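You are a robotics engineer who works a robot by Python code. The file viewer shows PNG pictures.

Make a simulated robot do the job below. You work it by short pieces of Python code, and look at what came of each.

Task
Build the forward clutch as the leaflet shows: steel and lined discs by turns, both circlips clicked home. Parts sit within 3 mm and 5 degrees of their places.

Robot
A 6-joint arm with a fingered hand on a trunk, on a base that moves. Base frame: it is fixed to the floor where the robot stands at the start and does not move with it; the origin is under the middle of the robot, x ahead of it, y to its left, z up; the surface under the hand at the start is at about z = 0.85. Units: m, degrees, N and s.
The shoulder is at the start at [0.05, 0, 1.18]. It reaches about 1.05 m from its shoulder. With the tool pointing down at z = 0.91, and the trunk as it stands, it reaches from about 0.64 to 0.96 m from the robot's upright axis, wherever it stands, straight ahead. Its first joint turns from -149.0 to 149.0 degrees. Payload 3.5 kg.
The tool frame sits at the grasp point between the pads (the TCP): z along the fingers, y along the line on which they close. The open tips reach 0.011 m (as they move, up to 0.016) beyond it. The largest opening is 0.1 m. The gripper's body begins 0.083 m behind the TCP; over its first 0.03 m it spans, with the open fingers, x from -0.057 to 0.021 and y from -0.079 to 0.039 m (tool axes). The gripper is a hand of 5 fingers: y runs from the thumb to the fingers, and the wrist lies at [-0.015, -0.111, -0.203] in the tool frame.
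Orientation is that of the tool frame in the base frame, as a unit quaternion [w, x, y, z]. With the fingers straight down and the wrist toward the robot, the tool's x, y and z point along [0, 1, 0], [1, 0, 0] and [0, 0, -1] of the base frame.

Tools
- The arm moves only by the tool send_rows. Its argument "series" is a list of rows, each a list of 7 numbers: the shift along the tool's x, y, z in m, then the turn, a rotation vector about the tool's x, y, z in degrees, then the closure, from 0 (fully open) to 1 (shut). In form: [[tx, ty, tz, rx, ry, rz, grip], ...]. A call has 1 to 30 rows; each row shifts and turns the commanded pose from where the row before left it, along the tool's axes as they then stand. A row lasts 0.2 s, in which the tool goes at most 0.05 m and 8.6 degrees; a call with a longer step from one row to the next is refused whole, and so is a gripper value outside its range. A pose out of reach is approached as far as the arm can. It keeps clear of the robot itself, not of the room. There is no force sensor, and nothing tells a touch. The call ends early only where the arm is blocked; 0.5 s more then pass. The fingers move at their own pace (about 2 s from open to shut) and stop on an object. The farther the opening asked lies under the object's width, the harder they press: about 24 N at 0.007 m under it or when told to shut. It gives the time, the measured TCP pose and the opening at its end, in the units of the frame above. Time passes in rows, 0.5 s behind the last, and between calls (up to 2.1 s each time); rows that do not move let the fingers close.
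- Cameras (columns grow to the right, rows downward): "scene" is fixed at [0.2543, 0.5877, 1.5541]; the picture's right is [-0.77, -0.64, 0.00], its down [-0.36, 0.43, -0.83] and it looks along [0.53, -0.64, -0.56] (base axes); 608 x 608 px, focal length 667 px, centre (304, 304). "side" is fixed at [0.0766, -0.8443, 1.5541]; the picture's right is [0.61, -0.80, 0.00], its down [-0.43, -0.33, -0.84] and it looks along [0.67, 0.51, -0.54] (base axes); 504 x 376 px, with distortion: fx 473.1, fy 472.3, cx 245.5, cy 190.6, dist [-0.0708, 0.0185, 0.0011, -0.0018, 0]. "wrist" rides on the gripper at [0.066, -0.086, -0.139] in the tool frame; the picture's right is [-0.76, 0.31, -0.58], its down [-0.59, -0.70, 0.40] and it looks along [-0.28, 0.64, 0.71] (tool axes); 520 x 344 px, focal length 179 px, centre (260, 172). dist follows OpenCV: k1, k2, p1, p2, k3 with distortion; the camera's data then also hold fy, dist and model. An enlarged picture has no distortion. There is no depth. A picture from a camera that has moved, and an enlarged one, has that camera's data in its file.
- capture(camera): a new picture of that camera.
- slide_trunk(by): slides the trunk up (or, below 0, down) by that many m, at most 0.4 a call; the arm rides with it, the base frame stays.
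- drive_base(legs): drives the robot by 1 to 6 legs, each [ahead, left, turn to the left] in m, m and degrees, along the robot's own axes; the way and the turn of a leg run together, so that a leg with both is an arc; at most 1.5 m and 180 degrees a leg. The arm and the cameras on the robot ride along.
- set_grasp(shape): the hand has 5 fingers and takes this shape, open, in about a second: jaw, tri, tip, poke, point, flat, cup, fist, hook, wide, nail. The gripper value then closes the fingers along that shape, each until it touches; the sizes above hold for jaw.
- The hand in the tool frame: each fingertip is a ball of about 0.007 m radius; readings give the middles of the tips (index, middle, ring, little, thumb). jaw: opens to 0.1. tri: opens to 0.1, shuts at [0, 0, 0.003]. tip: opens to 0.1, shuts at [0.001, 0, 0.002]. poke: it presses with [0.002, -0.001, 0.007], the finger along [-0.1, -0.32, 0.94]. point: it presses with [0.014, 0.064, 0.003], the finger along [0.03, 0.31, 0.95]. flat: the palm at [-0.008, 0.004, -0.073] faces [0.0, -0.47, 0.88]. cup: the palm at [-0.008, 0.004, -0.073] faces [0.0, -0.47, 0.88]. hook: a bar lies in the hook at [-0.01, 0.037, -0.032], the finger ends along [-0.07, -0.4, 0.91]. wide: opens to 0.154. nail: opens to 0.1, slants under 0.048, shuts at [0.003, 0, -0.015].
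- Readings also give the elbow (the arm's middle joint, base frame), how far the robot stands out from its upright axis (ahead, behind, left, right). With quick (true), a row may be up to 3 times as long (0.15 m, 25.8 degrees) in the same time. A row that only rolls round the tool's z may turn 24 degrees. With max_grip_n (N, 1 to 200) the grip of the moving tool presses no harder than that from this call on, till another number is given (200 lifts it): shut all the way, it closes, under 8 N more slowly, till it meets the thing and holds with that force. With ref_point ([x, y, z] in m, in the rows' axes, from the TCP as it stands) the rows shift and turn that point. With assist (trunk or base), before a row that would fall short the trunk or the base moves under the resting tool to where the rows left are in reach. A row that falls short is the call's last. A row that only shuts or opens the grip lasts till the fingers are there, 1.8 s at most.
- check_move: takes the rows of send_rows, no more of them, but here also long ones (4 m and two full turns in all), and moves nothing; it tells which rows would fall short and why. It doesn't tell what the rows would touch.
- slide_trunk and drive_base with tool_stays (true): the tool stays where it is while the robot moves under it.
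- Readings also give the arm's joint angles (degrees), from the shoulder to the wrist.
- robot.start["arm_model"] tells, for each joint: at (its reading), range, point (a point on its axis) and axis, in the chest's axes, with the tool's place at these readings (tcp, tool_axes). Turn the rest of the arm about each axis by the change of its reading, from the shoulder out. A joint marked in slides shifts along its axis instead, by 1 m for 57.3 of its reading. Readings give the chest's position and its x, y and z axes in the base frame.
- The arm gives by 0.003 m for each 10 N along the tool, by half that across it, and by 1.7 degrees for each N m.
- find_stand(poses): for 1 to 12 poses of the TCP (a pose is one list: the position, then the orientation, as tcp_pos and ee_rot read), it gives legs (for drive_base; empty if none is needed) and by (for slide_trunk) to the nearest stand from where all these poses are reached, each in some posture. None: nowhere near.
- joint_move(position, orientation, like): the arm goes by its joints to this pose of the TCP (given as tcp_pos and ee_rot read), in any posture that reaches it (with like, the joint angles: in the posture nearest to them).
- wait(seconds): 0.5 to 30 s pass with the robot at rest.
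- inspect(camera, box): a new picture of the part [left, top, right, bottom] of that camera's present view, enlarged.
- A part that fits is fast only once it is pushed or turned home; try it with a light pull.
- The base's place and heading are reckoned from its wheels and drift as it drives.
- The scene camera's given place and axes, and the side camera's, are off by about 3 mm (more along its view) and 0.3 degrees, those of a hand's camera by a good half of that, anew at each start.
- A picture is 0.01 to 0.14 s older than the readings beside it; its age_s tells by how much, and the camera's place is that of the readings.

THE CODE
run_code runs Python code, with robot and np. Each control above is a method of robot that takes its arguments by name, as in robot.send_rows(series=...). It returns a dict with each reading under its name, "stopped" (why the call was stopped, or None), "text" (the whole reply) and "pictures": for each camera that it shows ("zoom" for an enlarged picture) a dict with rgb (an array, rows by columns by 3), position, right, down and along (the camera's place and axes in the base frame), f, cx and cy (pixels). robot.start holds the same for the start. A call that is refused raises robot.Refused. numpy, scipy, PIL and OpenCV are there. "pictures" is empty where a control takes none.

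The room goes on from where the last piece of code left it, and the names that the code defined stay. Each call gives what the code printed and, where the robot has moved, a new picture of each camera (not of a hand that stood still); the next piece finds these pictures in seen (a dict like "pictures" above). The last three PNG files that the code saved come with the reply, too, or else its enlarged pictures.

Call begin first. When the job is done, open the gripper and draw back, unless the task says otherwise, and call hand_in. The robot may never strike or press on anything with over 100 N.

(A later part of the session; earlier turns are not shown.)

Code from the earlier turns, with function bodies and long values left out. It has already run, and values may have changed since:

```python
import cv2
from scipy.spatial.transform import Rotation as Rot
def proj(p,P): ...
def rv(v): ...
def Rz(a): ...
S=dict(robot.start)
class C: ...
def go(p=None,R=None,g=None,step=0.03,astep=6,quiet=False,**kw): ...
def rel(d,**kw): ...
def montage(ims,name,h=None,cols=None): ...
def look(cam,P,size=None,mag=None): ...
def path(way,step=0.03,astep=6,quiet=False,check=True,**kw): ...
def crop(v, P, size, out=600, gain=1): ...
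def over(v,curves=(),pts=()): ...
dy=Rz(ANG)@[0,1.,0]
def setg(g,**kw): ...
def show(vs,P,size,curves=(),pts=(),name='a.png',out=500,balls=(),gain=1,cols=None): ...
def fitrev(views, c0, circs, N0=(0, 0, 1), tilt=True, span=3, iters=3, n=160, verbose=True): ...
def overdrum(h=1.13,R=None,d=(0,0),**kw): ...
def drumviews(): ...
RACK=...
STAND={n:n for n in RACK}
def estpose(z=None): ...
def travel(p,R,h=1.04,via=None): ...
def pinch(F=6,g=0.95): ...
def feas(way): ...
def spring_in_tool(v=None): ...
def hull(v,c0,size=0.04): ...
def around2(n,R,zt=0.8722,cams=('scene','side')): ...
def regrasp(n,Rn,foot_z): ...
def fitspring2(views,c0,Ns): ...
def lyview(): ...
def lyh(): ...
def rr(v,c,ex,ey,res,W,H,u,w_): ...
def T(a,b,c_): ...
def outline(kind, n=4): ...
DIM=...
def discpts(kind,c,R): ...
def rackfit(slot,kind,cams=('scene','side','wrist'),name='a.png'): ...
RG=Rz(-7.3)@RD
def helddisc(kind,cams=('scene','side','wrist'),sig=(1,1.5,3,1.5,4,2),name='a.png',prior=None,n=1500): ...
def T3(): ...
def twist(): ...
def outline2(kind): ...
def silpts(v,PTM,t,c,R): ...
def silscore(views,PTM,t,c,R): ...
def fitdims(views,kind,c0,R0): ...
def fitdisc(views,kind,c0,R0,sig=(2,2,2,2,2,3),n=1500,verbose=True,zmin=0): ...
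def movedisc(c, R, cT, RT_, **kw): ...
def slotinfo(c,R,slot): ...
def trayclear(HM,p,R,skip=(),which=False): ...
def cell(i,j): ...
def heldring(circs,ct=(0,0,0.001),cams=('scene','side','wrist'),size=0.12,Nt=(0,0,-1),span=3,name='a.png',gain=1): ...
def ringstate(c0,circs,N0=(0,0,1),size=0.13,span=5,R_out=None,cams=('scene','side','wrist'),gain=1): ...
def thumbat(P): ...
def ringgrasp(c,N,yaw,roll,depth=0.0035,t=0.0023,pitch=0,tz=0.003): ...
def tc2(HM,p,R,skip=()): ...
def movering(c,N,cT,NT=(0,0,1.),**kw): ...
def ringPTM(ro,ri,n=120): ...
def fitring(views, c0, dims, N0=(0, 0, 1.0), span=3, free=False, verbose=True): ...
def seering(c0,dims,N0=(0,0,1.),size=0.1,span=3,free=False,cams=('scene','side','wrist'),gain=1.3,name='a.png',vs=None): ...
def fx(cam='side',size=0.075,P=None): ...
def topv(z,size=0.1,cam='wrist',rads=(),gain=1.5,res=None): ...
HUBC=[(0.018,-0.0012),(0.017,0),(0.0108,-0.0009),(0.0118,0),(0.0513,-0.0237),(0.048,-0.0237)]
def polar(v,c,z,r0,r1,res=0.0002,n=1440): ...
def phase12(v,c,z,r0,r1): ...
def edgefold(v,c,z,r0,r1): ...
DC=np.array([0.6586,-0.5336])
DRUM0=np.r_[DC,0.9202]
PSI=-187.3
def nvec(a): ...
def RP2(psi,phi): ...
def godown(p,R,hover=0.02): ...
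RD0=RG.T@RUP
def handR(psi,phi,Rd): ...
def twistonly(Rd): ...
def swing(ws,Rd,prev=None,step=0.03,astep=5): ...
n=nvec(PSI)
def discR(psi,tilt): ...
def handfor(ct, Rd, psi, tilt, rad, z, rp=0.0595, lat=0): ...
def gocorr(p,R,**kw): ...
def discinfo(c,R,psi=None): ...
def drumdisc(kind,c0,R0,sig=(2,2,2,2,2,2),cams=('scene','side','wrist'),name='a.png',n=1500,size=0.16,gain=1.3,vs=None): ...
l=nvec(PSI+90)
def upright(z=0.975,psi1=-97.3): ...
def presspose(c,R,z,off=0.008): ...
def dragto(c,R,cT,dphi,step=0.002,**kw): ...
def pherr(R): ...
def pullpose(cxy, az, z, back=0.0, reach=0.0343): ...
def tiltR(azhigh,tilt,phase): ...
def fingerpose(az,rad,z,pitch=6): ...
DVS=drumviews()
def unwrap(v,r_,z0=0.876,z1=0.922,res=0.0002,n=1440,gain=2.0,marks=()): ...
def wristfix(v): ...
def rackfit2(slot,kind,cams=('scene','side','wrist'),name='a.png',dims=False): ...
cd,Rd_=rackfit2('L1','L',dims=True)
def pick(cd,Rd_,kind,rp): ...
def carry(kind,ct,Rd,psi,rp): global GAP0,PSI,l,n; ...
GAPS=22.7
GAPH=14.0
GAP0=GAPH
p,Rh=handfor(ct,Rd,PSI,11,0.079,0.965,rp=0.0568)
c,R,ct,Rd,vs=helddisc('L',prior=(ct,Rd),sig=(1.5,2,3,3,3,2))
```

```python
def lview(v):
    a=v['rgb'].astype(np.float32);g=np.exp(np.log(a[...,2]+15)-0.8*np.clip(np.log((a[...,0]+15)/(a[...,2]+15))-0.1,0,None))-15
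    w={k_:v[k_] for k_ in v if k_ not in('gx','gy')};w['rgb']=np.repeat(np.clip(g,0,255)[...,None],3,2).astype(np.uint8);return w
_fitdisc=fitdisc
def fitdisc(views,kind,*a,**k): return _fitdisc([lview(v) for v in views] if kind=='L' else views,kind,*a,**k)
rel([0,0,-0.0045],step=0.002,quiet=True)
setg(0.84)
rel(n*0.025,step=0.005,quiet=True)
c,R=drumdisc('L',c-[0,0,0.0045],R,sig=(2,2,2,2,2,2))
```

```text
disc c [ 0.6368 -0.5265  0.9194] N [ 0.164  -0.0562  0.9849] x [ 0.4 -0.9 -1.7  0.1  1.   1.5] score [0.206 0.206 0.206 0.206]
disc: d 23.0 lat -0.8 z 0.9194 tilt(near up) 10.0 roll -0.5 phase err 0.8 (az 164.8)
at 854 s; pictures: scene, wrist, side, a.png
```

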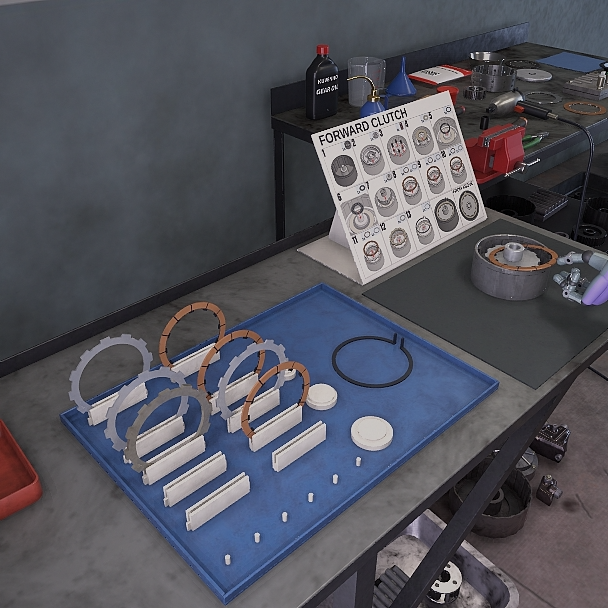

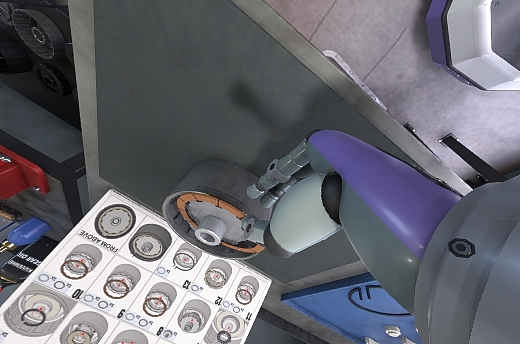

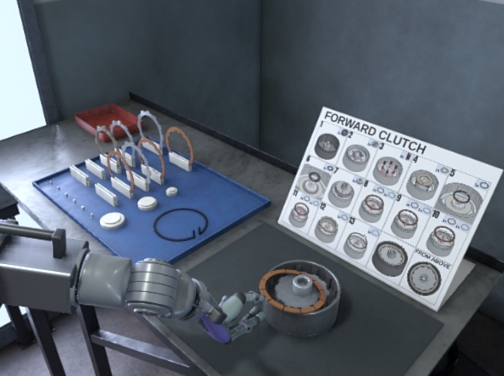

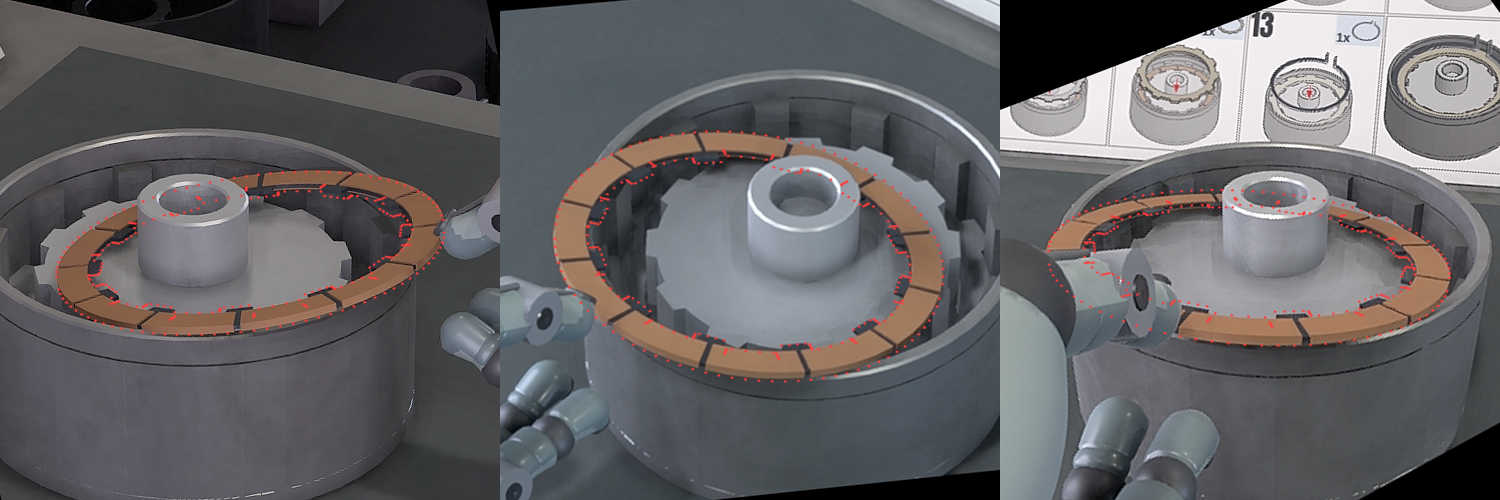

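```python
def chroma(v):
    a=v['rgb'].astype(np.float32)+10;return np.clip(np.log(a[...,0]/a[...,2])-0.12,0,0.55)
def cview(v):
    w={k_:v[k_] for k_ in v if k_ not in('gx','gy')};g=cv2.GaussianBlur(chroma(v),(0,0),1.0)
    w['gx']=cv2.Sobel(g,cv2.CV_32F,1,0)/8;w['gy']=cv2.Sobel(g,cv2.CV_32F,0,1)/8;return w
LD=(0.0625,0.0523,0.0032)
def lphase(vs,c,N):
    A=Rot.align_vectors([N],[[0,0,1.]])[0].as_matrix();th=np.radians(np.arange(1440)/4);rs=np.arange(0.054,0.0611,0.001)
    P=(c+N*0.0016+np.stack([rs[:,None]*np.cos(th),rs[:,None]*np.sin(th),0*rs[:,None]*th],-1)@A.T).reshape(-1,3);acc=[]
    from scipy.ndimage import median_filter,gaussian_filter1d
    for v in vs:
        uv=(proj(v,P).reshape(len(rs),-1,2)-.5).astype(np.float32)
        ch_=cv2.remap(chroma(v),uv[...,0],uv[...,1],cv2.INTER_LINEAR).mean(0);r_=cv2.remap(np.log(v['rgb'][...,0].astype(np.float32)+10),uv[...,0],uv[...,1],cv2.INTER_LINEAR).mean(0)
        ok=median_filter(ch_,41,mode='wrap')>0.25
        d=np.clip(median_filter(r_,33,mode='wrap')-r_,0,0.8)*ok;f=gaussian_filter1d(d.reshape(12,-1).sum(0),2,mode='wrap');acc.append(f)
    def pk(f):
        i=int(f.argmax());a,b,c_=f[i-1],f[i],f[(i+1)%120];return (i+0.5*(a-c_)/(a-2*b+c_-1e-9))/4
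    ph=pk(sum(acc));print('groove phase per view',[round(pk(f),1) for f in acc]);return ph,A
def fitL(vs,c0,N0,span=3,free=False):
    c,N=fitring([cview(v) for v in vs],np.array(c0),LD,N0=np.array(N0)*np.sign(N0[2]),span=span,free=free,verbose=False)
    ph,A=lphase(vs,c,N);ph=PSI+(ph-PSI+15)%30-15
    return c,A@Rz(ph)
def drumL(c0,N0,span=3,cams=('scene','side','wrist'),name='a.png',vs=None,free=False,gain=1.2):
    vs=vs or [look(k_,np.array(c0),0.16) for k_ in cams]
    c,R=fitL(vs,c0,N0,span,free)
    gr=np.vstack([c+R[:,2]*0.0016+np.outer([0.054,0.057,0.06],R@nvec(30*k)) for k in range(12)])
    montage([over(crop(v,c,0.16,500,gain),[silpts(v,ringPTM(*LD[:2]),LD[2],c,R)[0],gr]) for v in vs],name)
    discinfo(c,R);return c,R
c,R=drumL(c,R[:,2],free=True)
```

```text
dims [62.65 52.91  1.59] 0.24686888747256974
groove phase per view [np.float32(15.2), np.float32(15.6), np.float32(12.1)]
disc: d 23.0 lat -1.0 z 0.9199 tilt(near up) 10.4 roll -0.2 phase err 1.5 (az 165.5)
at 854 s; pictures: a.png
```

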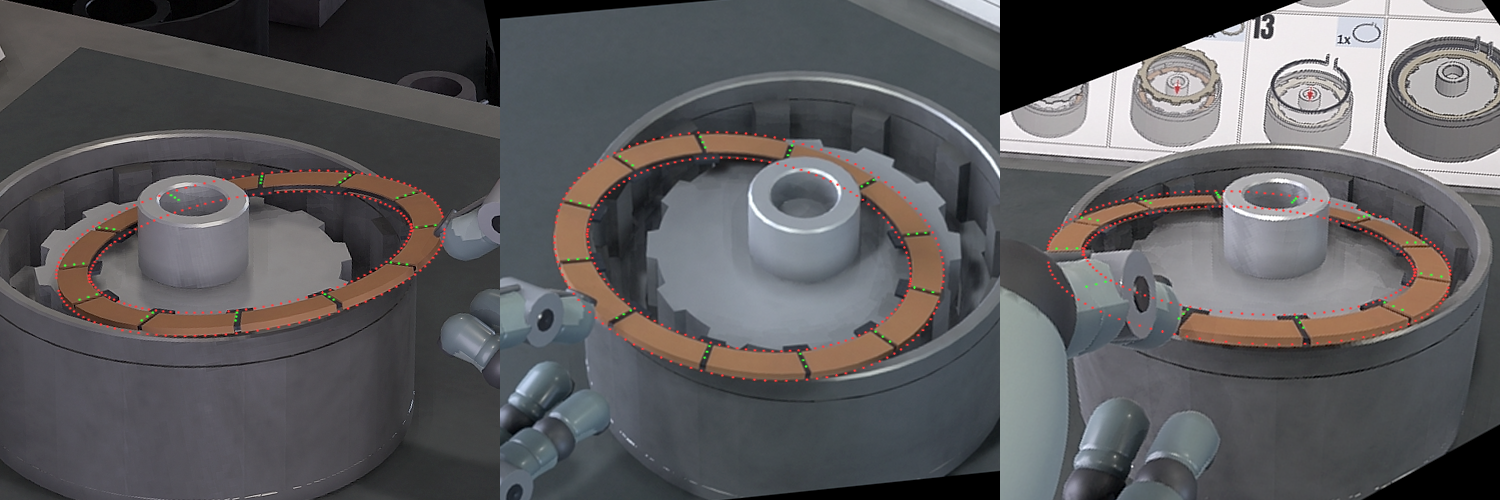

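```python
def upright(g=0.55):
    rel([0,0,0.99-C.p[2]],step=0.02,quiet=True)
    path([(np.array([0.585,-0.51,1.01]),RP2(-172,55),C.g),(np.array([0.61,-0.51,1.01]),RP2(-145,28),g),(np.r_[DC,0.975]-nvec(PSI)*0.008,RP2(PSI+81.5,0),g)],step=0.03,astep=7,quiet=True)
def phz(R):
    ph=np.degrees(np.arctan2(R[1,0],R[0,0]));return PSI+(ph-PSI+15)%30-15
upright(0.51);print(setg(0.51)[[0,1,4]].ravel()*1000)
RCH=0.0323
p,Rh=pullpose(c,phz(R),0.916,back=0.005,reach=RCH)
gocorr(p+[0,0,0.024],Rh,step=0.012,quiet=True)
gocorr(p,Rh,step=0.006,quiet=True)
print((estpose()[0]-p)*1000)
p,Rh=pullpose(DC+n[:2]*0.009,PSI,0.9155,reach=RCH)
gocorr(p,Rh,step=0.002,astep=0.7,quiet=True)
print((estpose()[0]-p)*1000)
c,R=drumL(np.r_[DC,0.917]+n*0.009,R[:,2],span=4)
```

```text
[  9.2  31.1   3.6  -8.4  31.7   4.1  -0.3 -32.1   4. ]
[-0.4723  0.14    0.1515]
[ 0.0685 -0.3825 -0.0723]
groove phase per view [np.float32(13.2), np.float32(13.7), np.float32(13.5)]
disc: d 11.1 lat -1.0 z 0.9168 tilt(near up) 7.8 roll -0.9 phase err -0.4 (az 163.6)
at 865 s; pictures: scene, wrist, side, a.png
```

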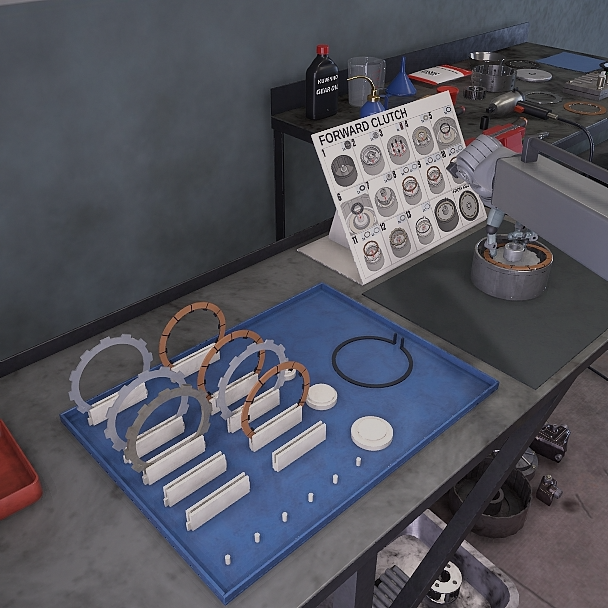

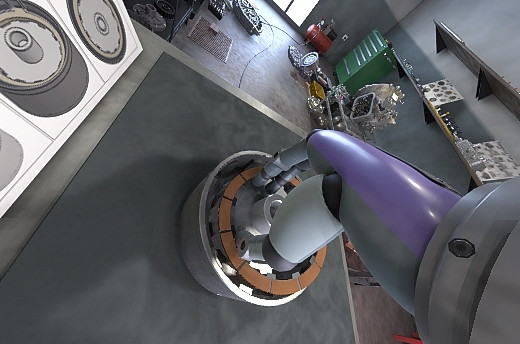

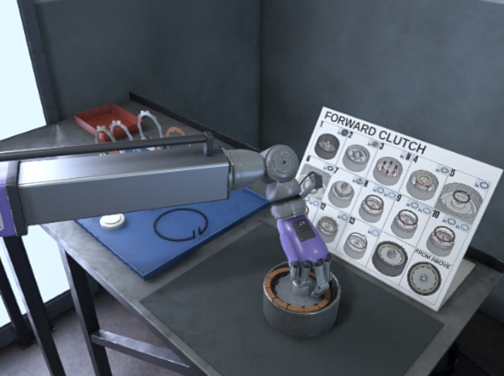

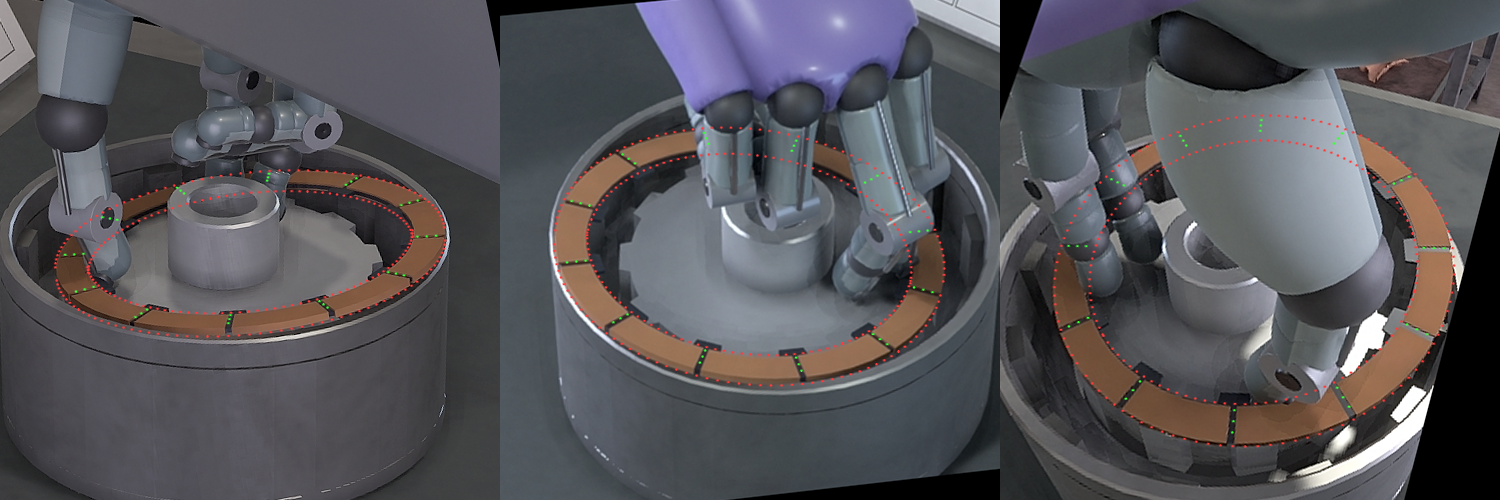

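```python
go(C.p-n*0.008+l*0.001+[0,0,-0.0007],Rz(0.3)@C.R,step=0.0015,quiet=True)
c,R=drumL(np.r_[DC,0.911]+n*0.003,[0.04,-0.01,1],span=4)
```

```text
groove phase per view [np.float32(13.5), np.float32(13.8), np.float32(13.7)]
disc: d 3.9 lat 1.5 z 0.9101 tilt(near up) 1.9 roll 0.7 phase err -0.3 (az 163.7)
at 866 s; pictures: scene, wrist, side, a.png
```

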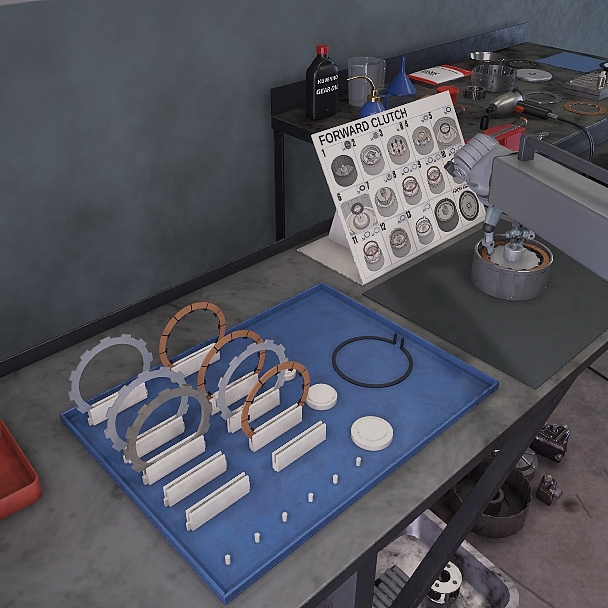

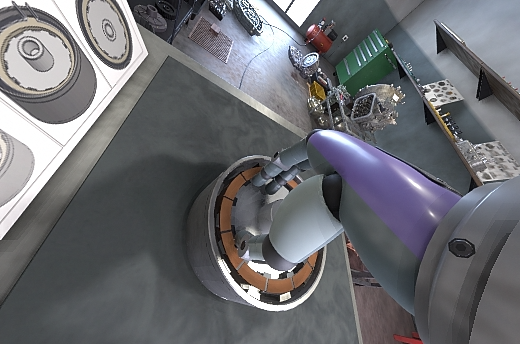

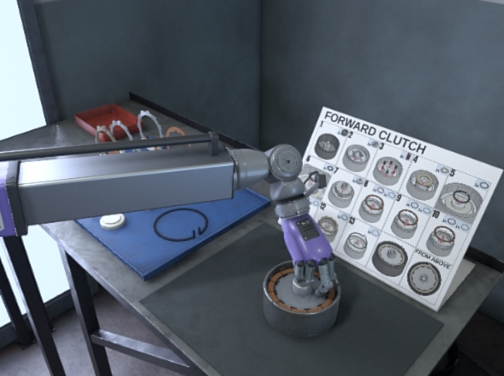

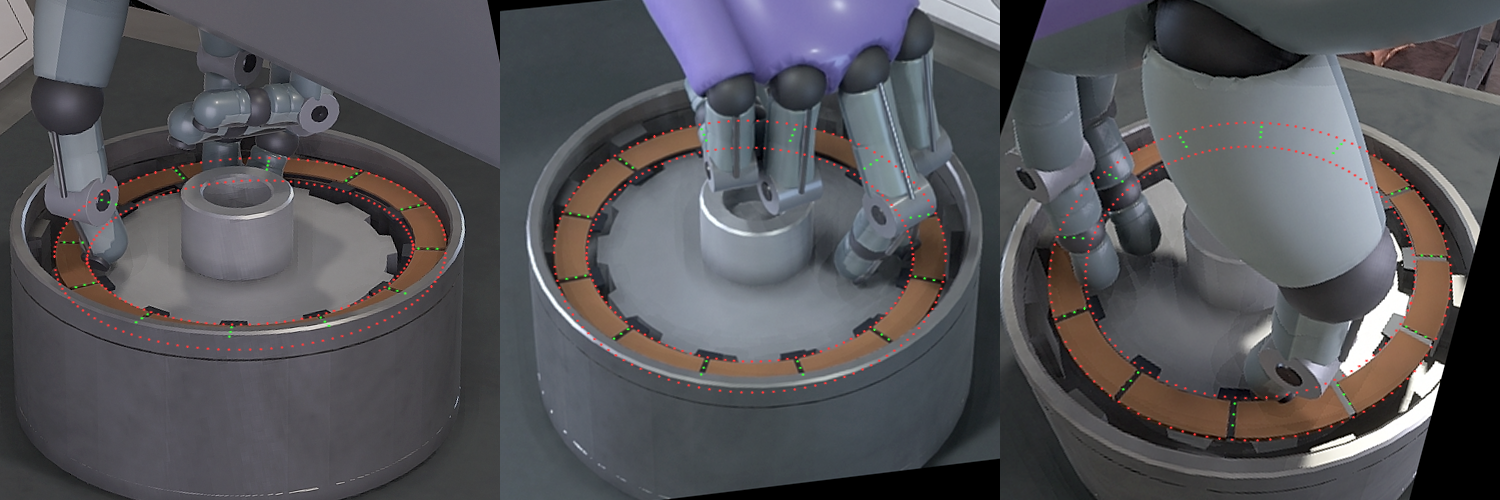

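```python
go(C.p-n*0.0045-l*0.0012,step=0.001,quiet=True)
vs=[look(k_,np.r_[DC,0.905],0.16) for k_ in ('scene','side','wrist')]
show(vs,np.r_[DC,0.905],0.16,gain=1.5)
```

```text
at 867 s; pictures: scene, wrist, side, a.png
```

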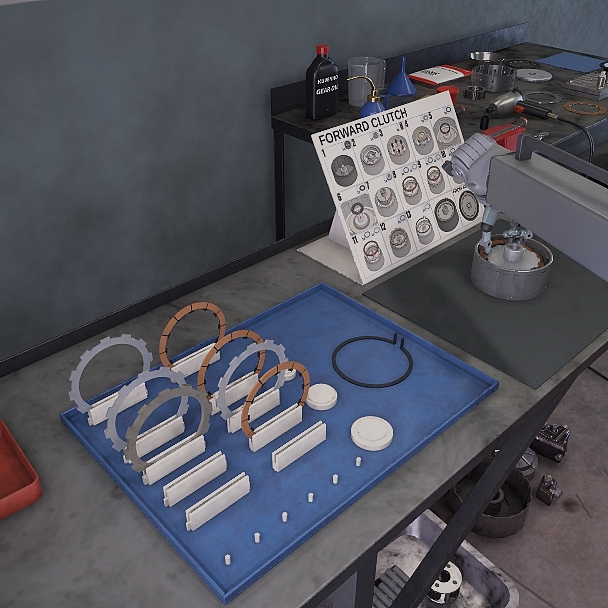

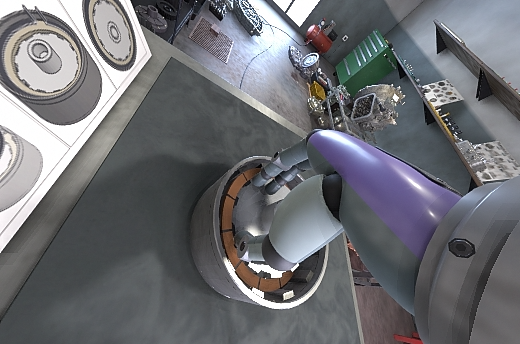

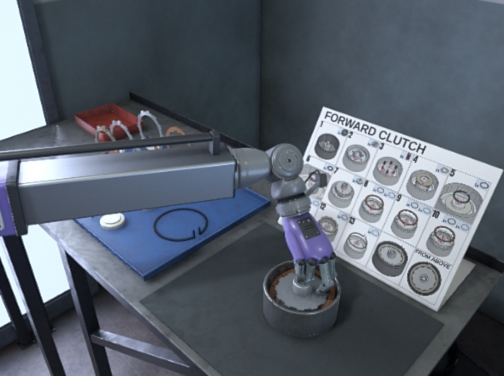

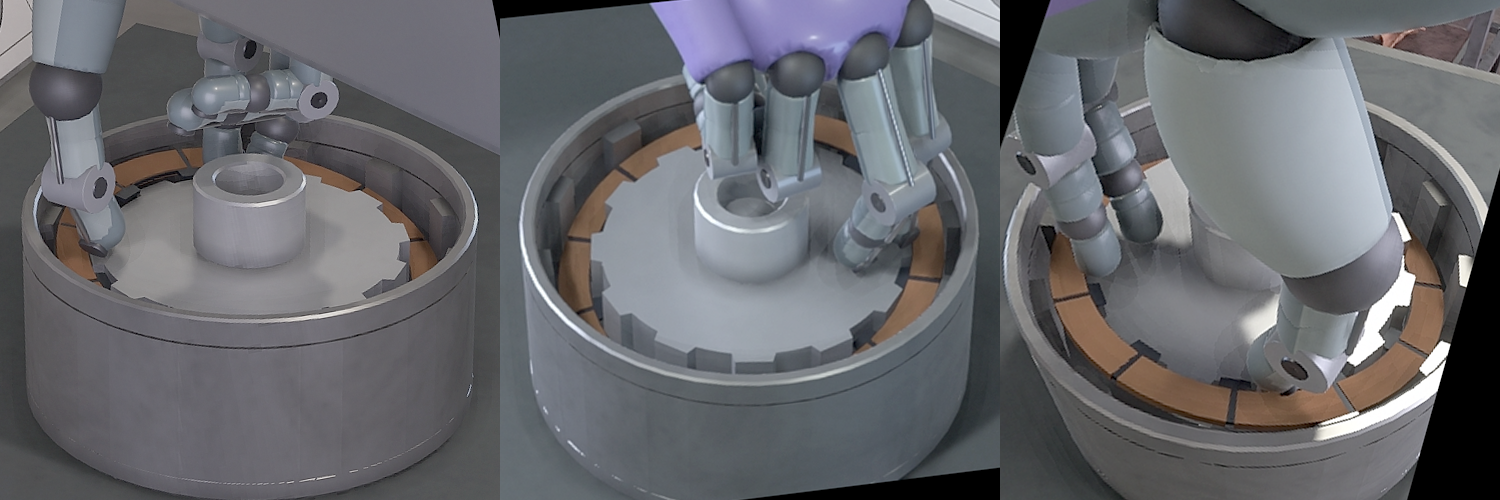

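```python
c,R=drumL(np.r_[DC,0.901],n*0.16+[0,0,1],span=4,vs=vs,name='b.png')
go(C.p-n*0.0018+[0,0,-0.0005],step=0.0006)
vs=[look(k_,np.r_[DC,0.905],0.16) for k_ in ('scene','side','wrist')]
show(vs,np.r_[DC,0.905],0.16,gain=1.5)
```

```text
groove phase per view [np.float32(12.5), np.float32(13.4), np.float32(13.0)]
disc: d -0.3 lat -0.4 z 0.8999 tilt(near up) -10.9 roll 0.9 phase err -0.9 (az 163.1)
t 868.5 p [ 0.6876 -0.5423  0.9181] err mm [-3.9 -0.2  0.2] rot err [ 0.15 -0.18 -0.41] gap 0.0494 q [33.0, 85.9, 0.0, 18.4, -36.6, -81.7, 85.8]
at 869 s; pictures: scene, wrist, side, b.png, a.png
```

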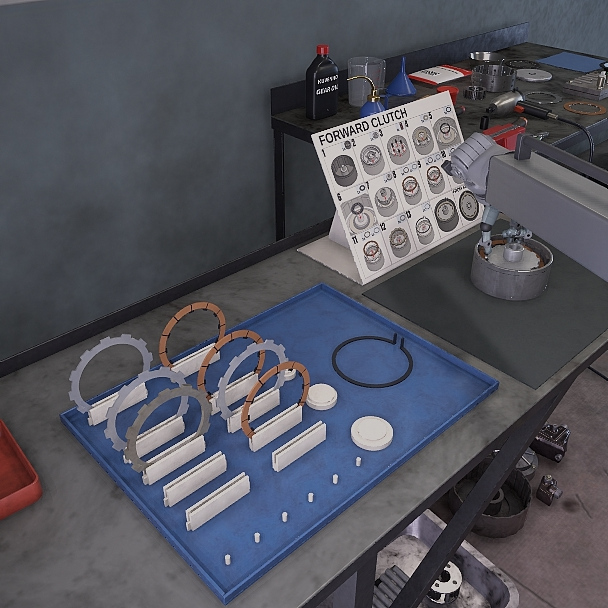

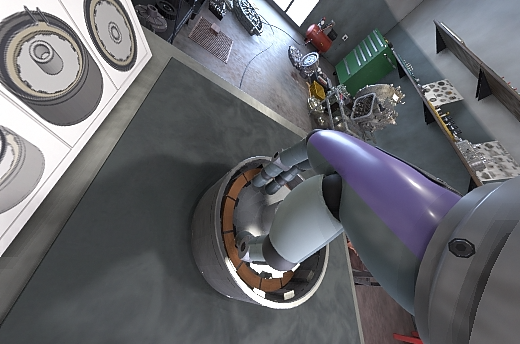

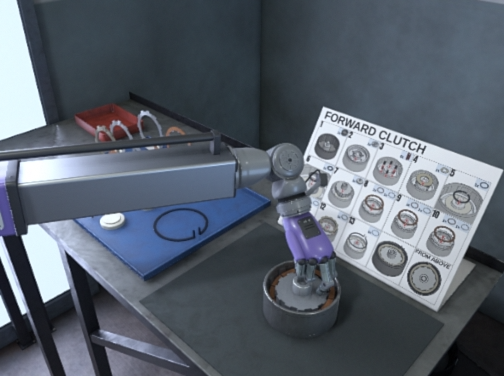

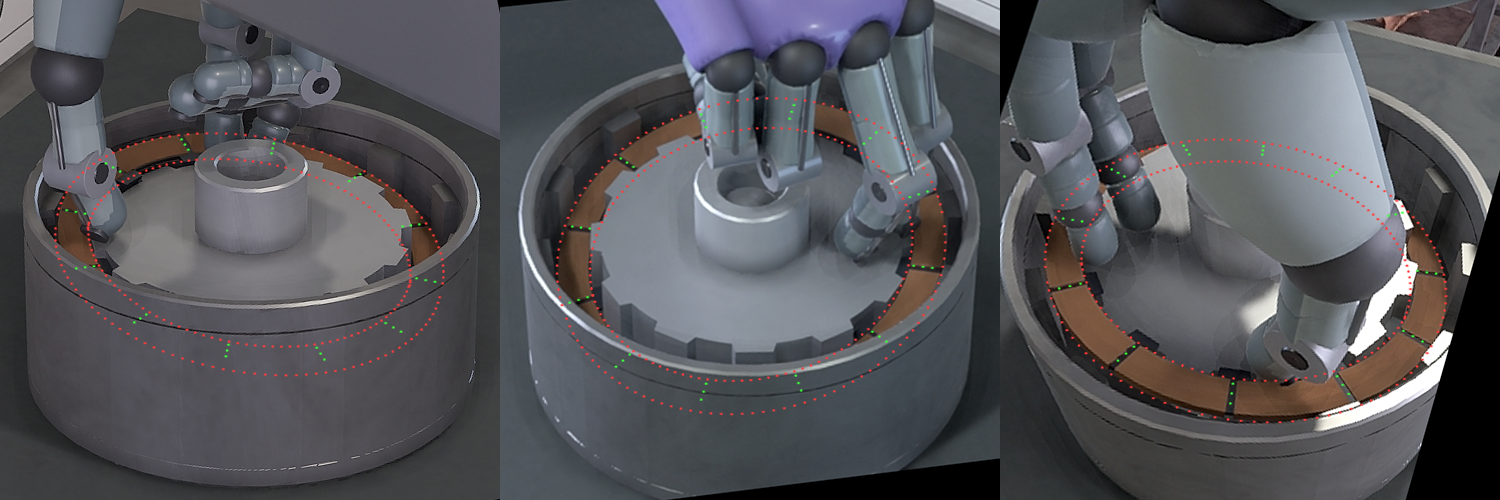

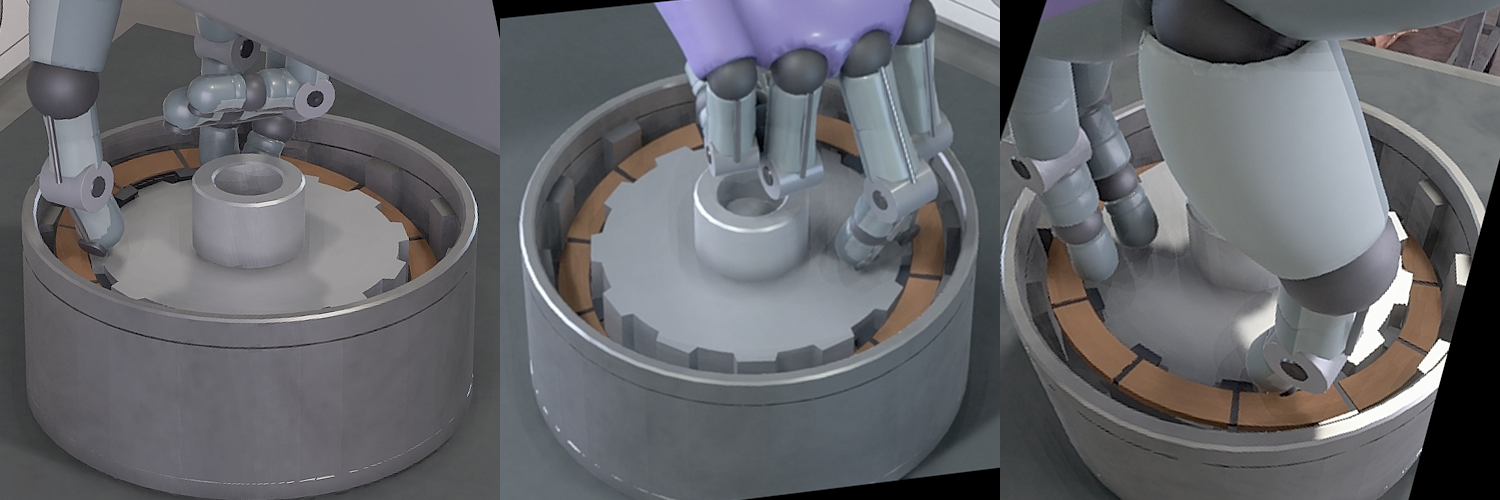

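```python
def highaz(R):
    N=R[:,2]*np.sign(R[2,2]);return np.degrees(np.arctan2(-N[1],-N[0]))
def presshigh(az,ztop,depth=0.0045,out=0.001):
    rel([0,0,max(0,0.945-C.p[2])],step=0.008,quiet=True)
    setg(0.2)
    p,Rh=fingerpose(az,0.0555,ztop+0.0065,7)
    assert (p+Rh@[0,-0.048,0.003])[2]>ztop+0.015
    go(p+[0,0,0.025],Rh,quiet=True)
    gocorr(p+[0,0,0.003],Rh,step=0.008,quiet=True)
    gocorr(p,Rh,step=0.003,quiet=True)
    rel(nvec(az)*out+[0,0,-depth],step=0.001)
rel(n*0.003,quiet=True)
az=highaz(R);print(az)
presshigh(az,0.912)
vs=[look(k_,np.r_[DC,0.905],0.16) for k_ in ('scene','side','wrist')]
show(vs,np.r_[DC,0.905],0.16,gain=1.5)
```

```text
-20.945856760005267
t 877.9 p [ 0.6667 -0.5366  0.9234] err mm [-1.8 -0.4  0.1] rot err [-0.07  0.12 -0.01] gap 0.0792 q [44.4, 86.9, 0.0, 15.1, 13.3, -59.6, -27.5]
at 878 s; pictures: scene, wrist, side, a.png
```

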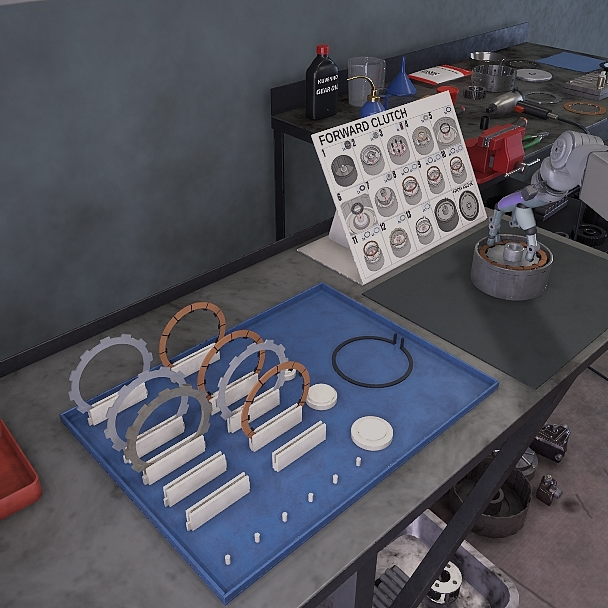

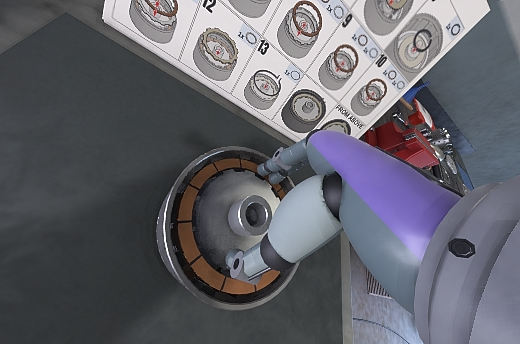

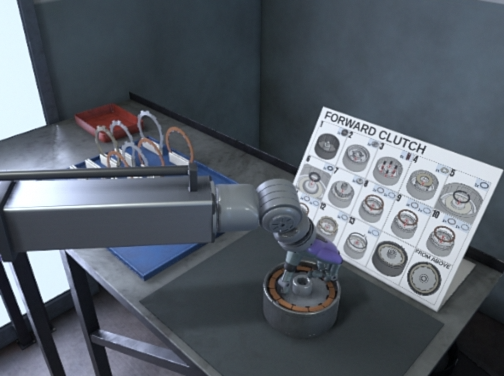

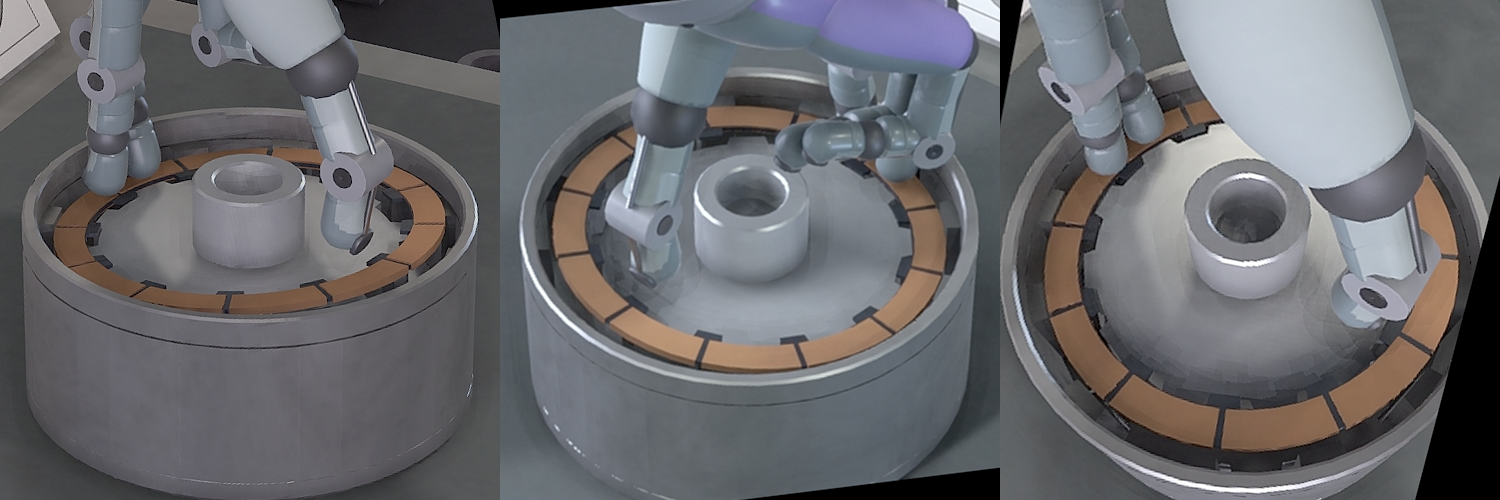

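```python
c,R=drumL(np.r_[DC,0.912],-n*0.06+[0,0,1],span=4,vs=vs,name='b.png')
print('hub',phase12(vs[2],DC,0.9072,0.049,0.0508))
rel(nvec(az)*0.0015,step=0.0005)
vs=[look(k_,np.r_[DC,0.905],0.16) for k_ in ('scene','side','wrist')]
show(vs,np.r_[DC,0.905],0.16,gain=1.5)
```

```text
groove phase per view [np.float32(13.4), np.float32(15.1), np.float32(13.7)]
disc: d 0.3 lat -0.9 z 0.9131 tilt(near up) 5.1 roll -1.5 phase err -0.4 (az 163.6)
hub (np.float64(-1.008073632012542), np.float64(0.10749451975700916))
t 878.7 p [ 0.6686 -0.5384  0.9219] err mm [-1.3 -1.6 -1.4] rot err [ 0.02  0.18 -0.02] gap 0.0807 q [44.4, 86.8, 0.0, 15.2, 13.3, -59.7, -27.5]
at 879 s; pictures: scene, wrist, side, b.png, a.png
```

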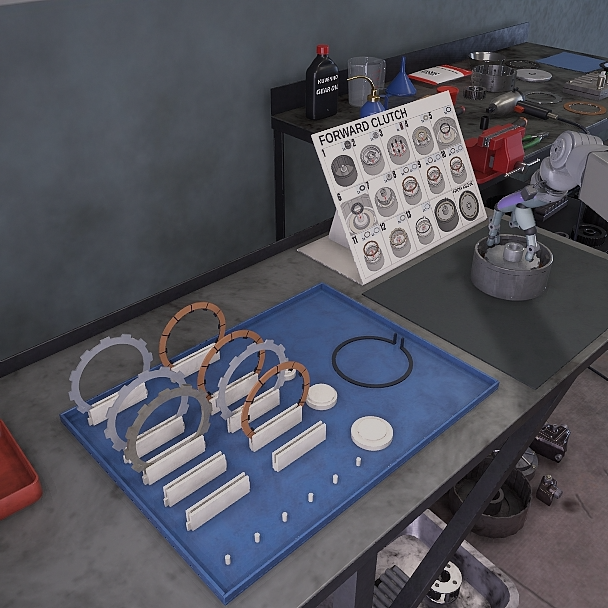

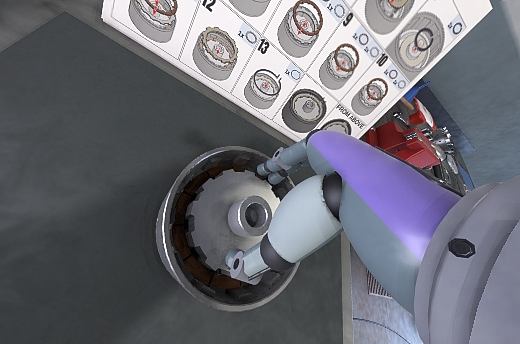

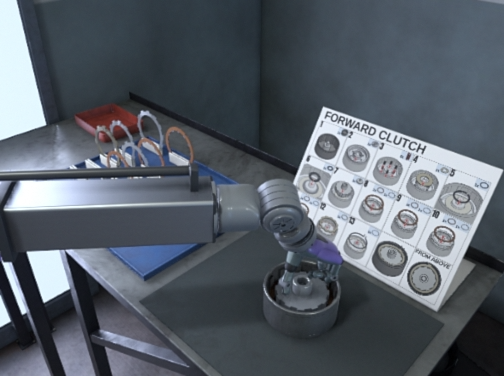

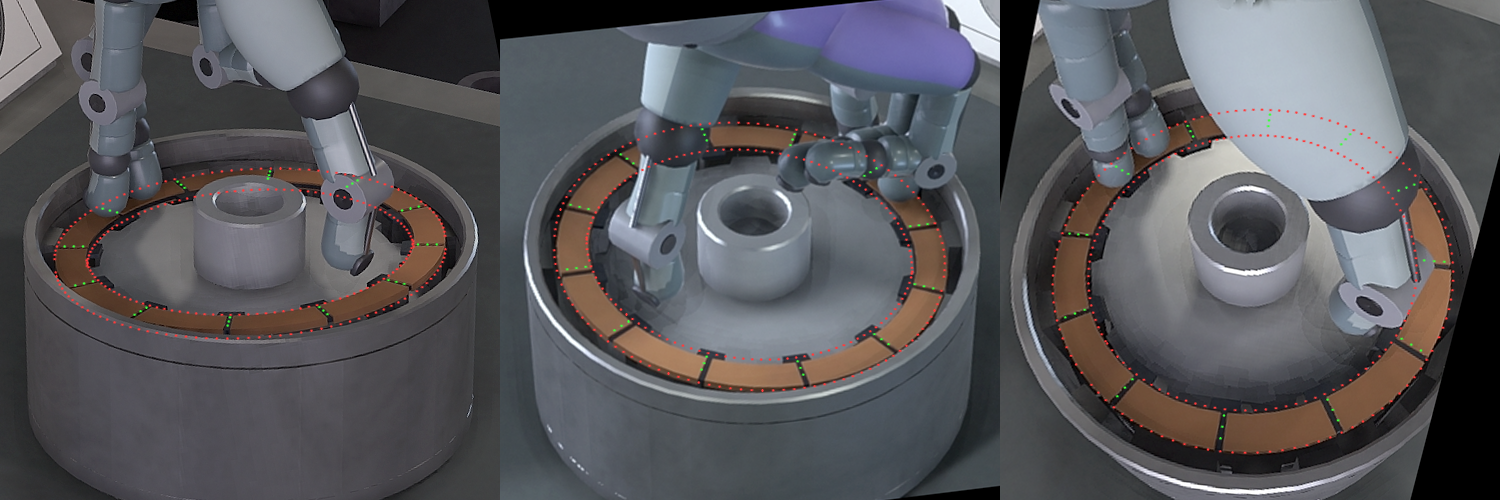

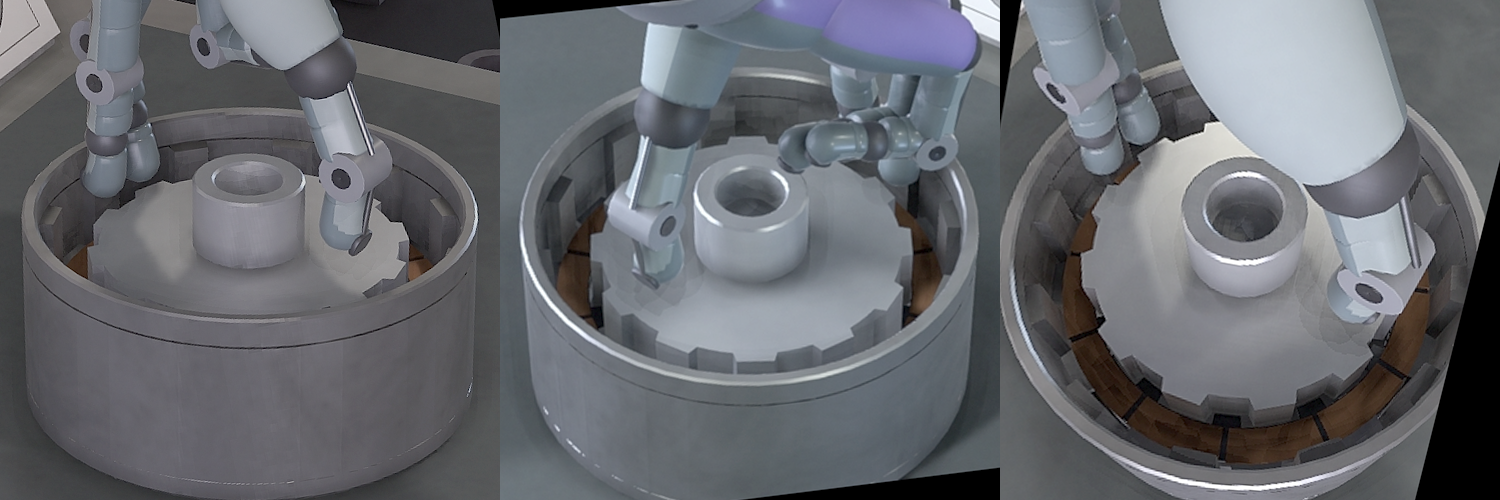

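```python
RIMC=[(0.073,-0.001),(0.072,0),(0.0685,0),(0.0675,-0.001)]
def verify(kind,zexp):
    global DVS,cHub,GAPH
    rel([0,0,max(0.005,0.975-C.p[2])],step=0.01,quiet=True)
    overdrum(quiet=True);DVS=drumviews()
    cHub,Nh=fitrev(DVS,np.r_[DC,0.931],HUBC,span=2)
    fitrev(DVS,DRUM0,RIMC,tilt=False,span=1.5)
    ph,a_=phase12(DVS[2],cHub,0.907,0.049,0.0508);print('hub phase',ph,a_)
    if kind=='L':
        c,R=drumL(np.r_[DC,zexp],[0,0,1.],span=3,vs=DVS,gain=1.6)
    else:
        c,R=drumdisc(kind,np.r_[DC,zexp],Rz(GAPS+150),sig=(0.4,0.4,2,1.5,1.5,1.5),vs=DVS,gain=1.6)
    v=wristfix(DVS[2]);montage([unwrap(v,0.0632,marks=(zexp+0.0015,))],'b.png')
    return c,R
c,R=verify('L',0.8866)
```

```text
locate n 8 res 0.21 tool-cmd mm [-1.82 -0.98 -1.43] deg [ 0.54 -0.05 -0.21]
fit c [ 0.6592 -0.5341  0.9308] N [ 0.0029 -0.0008  1.    ] tilt deg 0.17 score [0.244 0.244 0.244 0.244 0.244]
fit c [ 0.6587 -0.5337  0.9201] N [0. 0. 1.] tilt deg 0.0 score [0.264 0.264 0.264 0.264 0.264]
hub phase -0.5819038598143187 0.5234073044429116
groove phase per view [np.float32(12.1), np.float32(13.1), np.float32(13.3)]
disc: d -0.1 lat 0.1 z 0.8877 tilt(near up) -0.1 roll 0.1 phase err -0.7 (az 163.3)
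wrist fix [ 0.16 -0.16  1.  ]
at 882 s; pictures: scene, wrist, side, a.png, b.png
```

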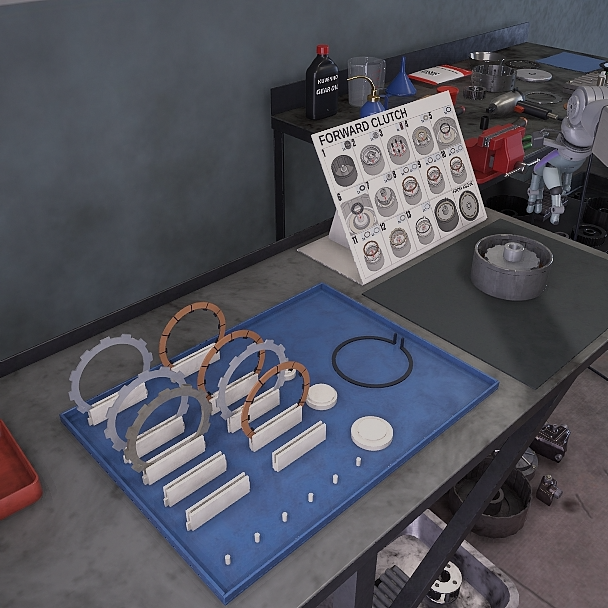

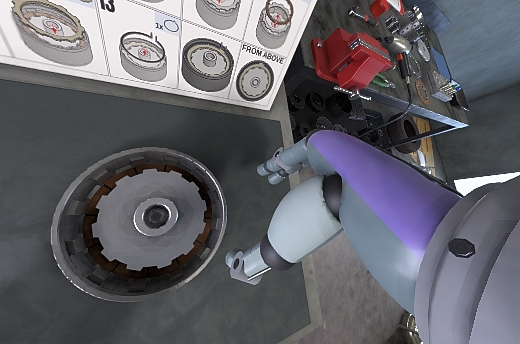

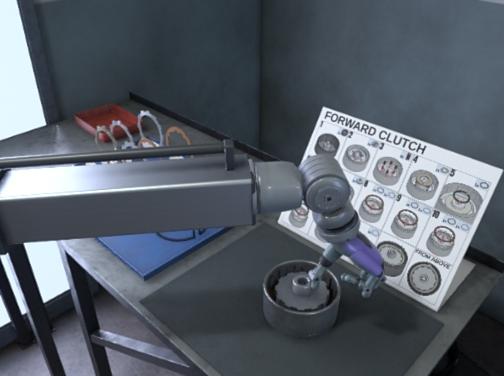

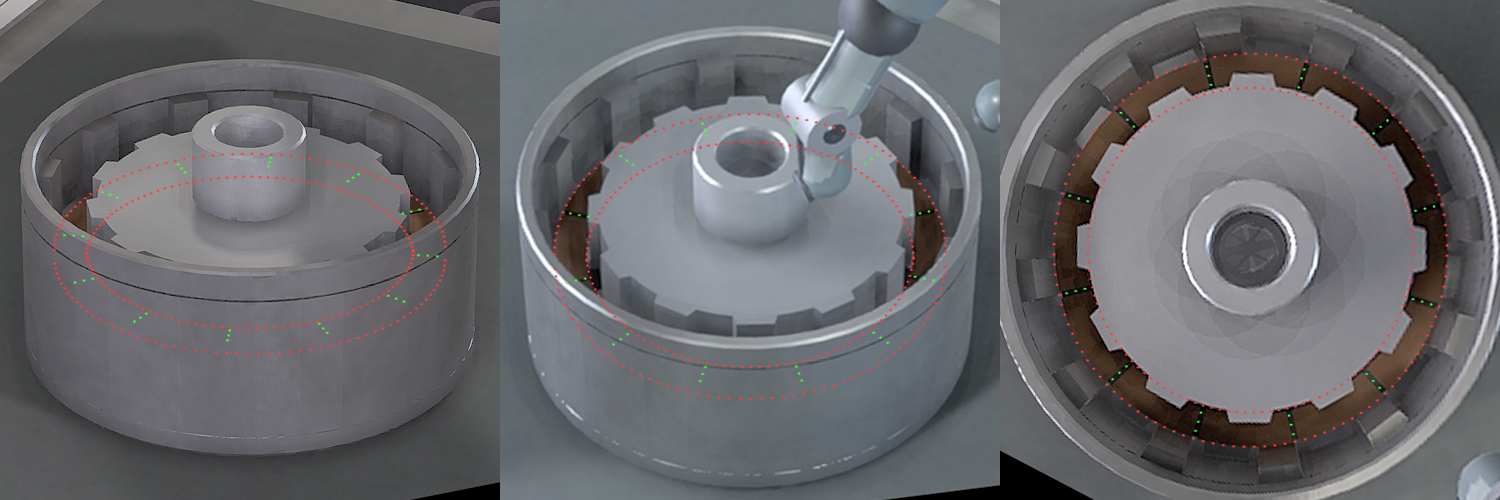

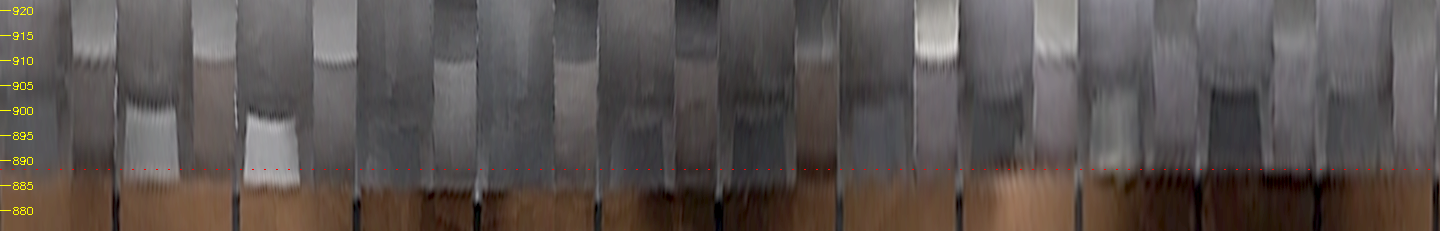

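```python
setg(0.75,max_grip_n=200)
travel(np.r_[RACK['CC'],1.03]+dy*(-0.02),RG,h=1.04)
cd,Rd_=rackfit2('CC','S',name='b.png')
c,R,ct,Rd=pick(cd,Rd_,'S',0.0578)
```

```text
disc c [0.7781 0.0663 0.9227] N [-0.9929  0.1188 -0.0022] x [ 0.5 -1.5 -0.3  0.5 -0.1 -0.1] score [0.238 0.238 0.238 0.238]
phase -0.089757727468454 lean -0.12606610426032716
at [-0.2 -1.  -0.1]
[ 7.7  5.3  2.1 -7.2  5.2  4.5  0.5 -7.4  2.9] 0.0 893.7
disc c [0.7763 0.0634 0.963 ] N [-0.989   0.1476  0.006 ] x [-0.4 -2.3 -1.8  6.6 -2.7  2.1] score [0.215 0.215 0.214 0.213]
in tool [-2.4582 -1.5844 61.4583] rot [ 0.4167 -1.9906  1.0073] [ 8.5  3.2  1.6 -9.4  4.2  3.9 -0.6 -7.   2.7]
at 895 s; pictures: scene, wrist, side, b.png, a.png
```

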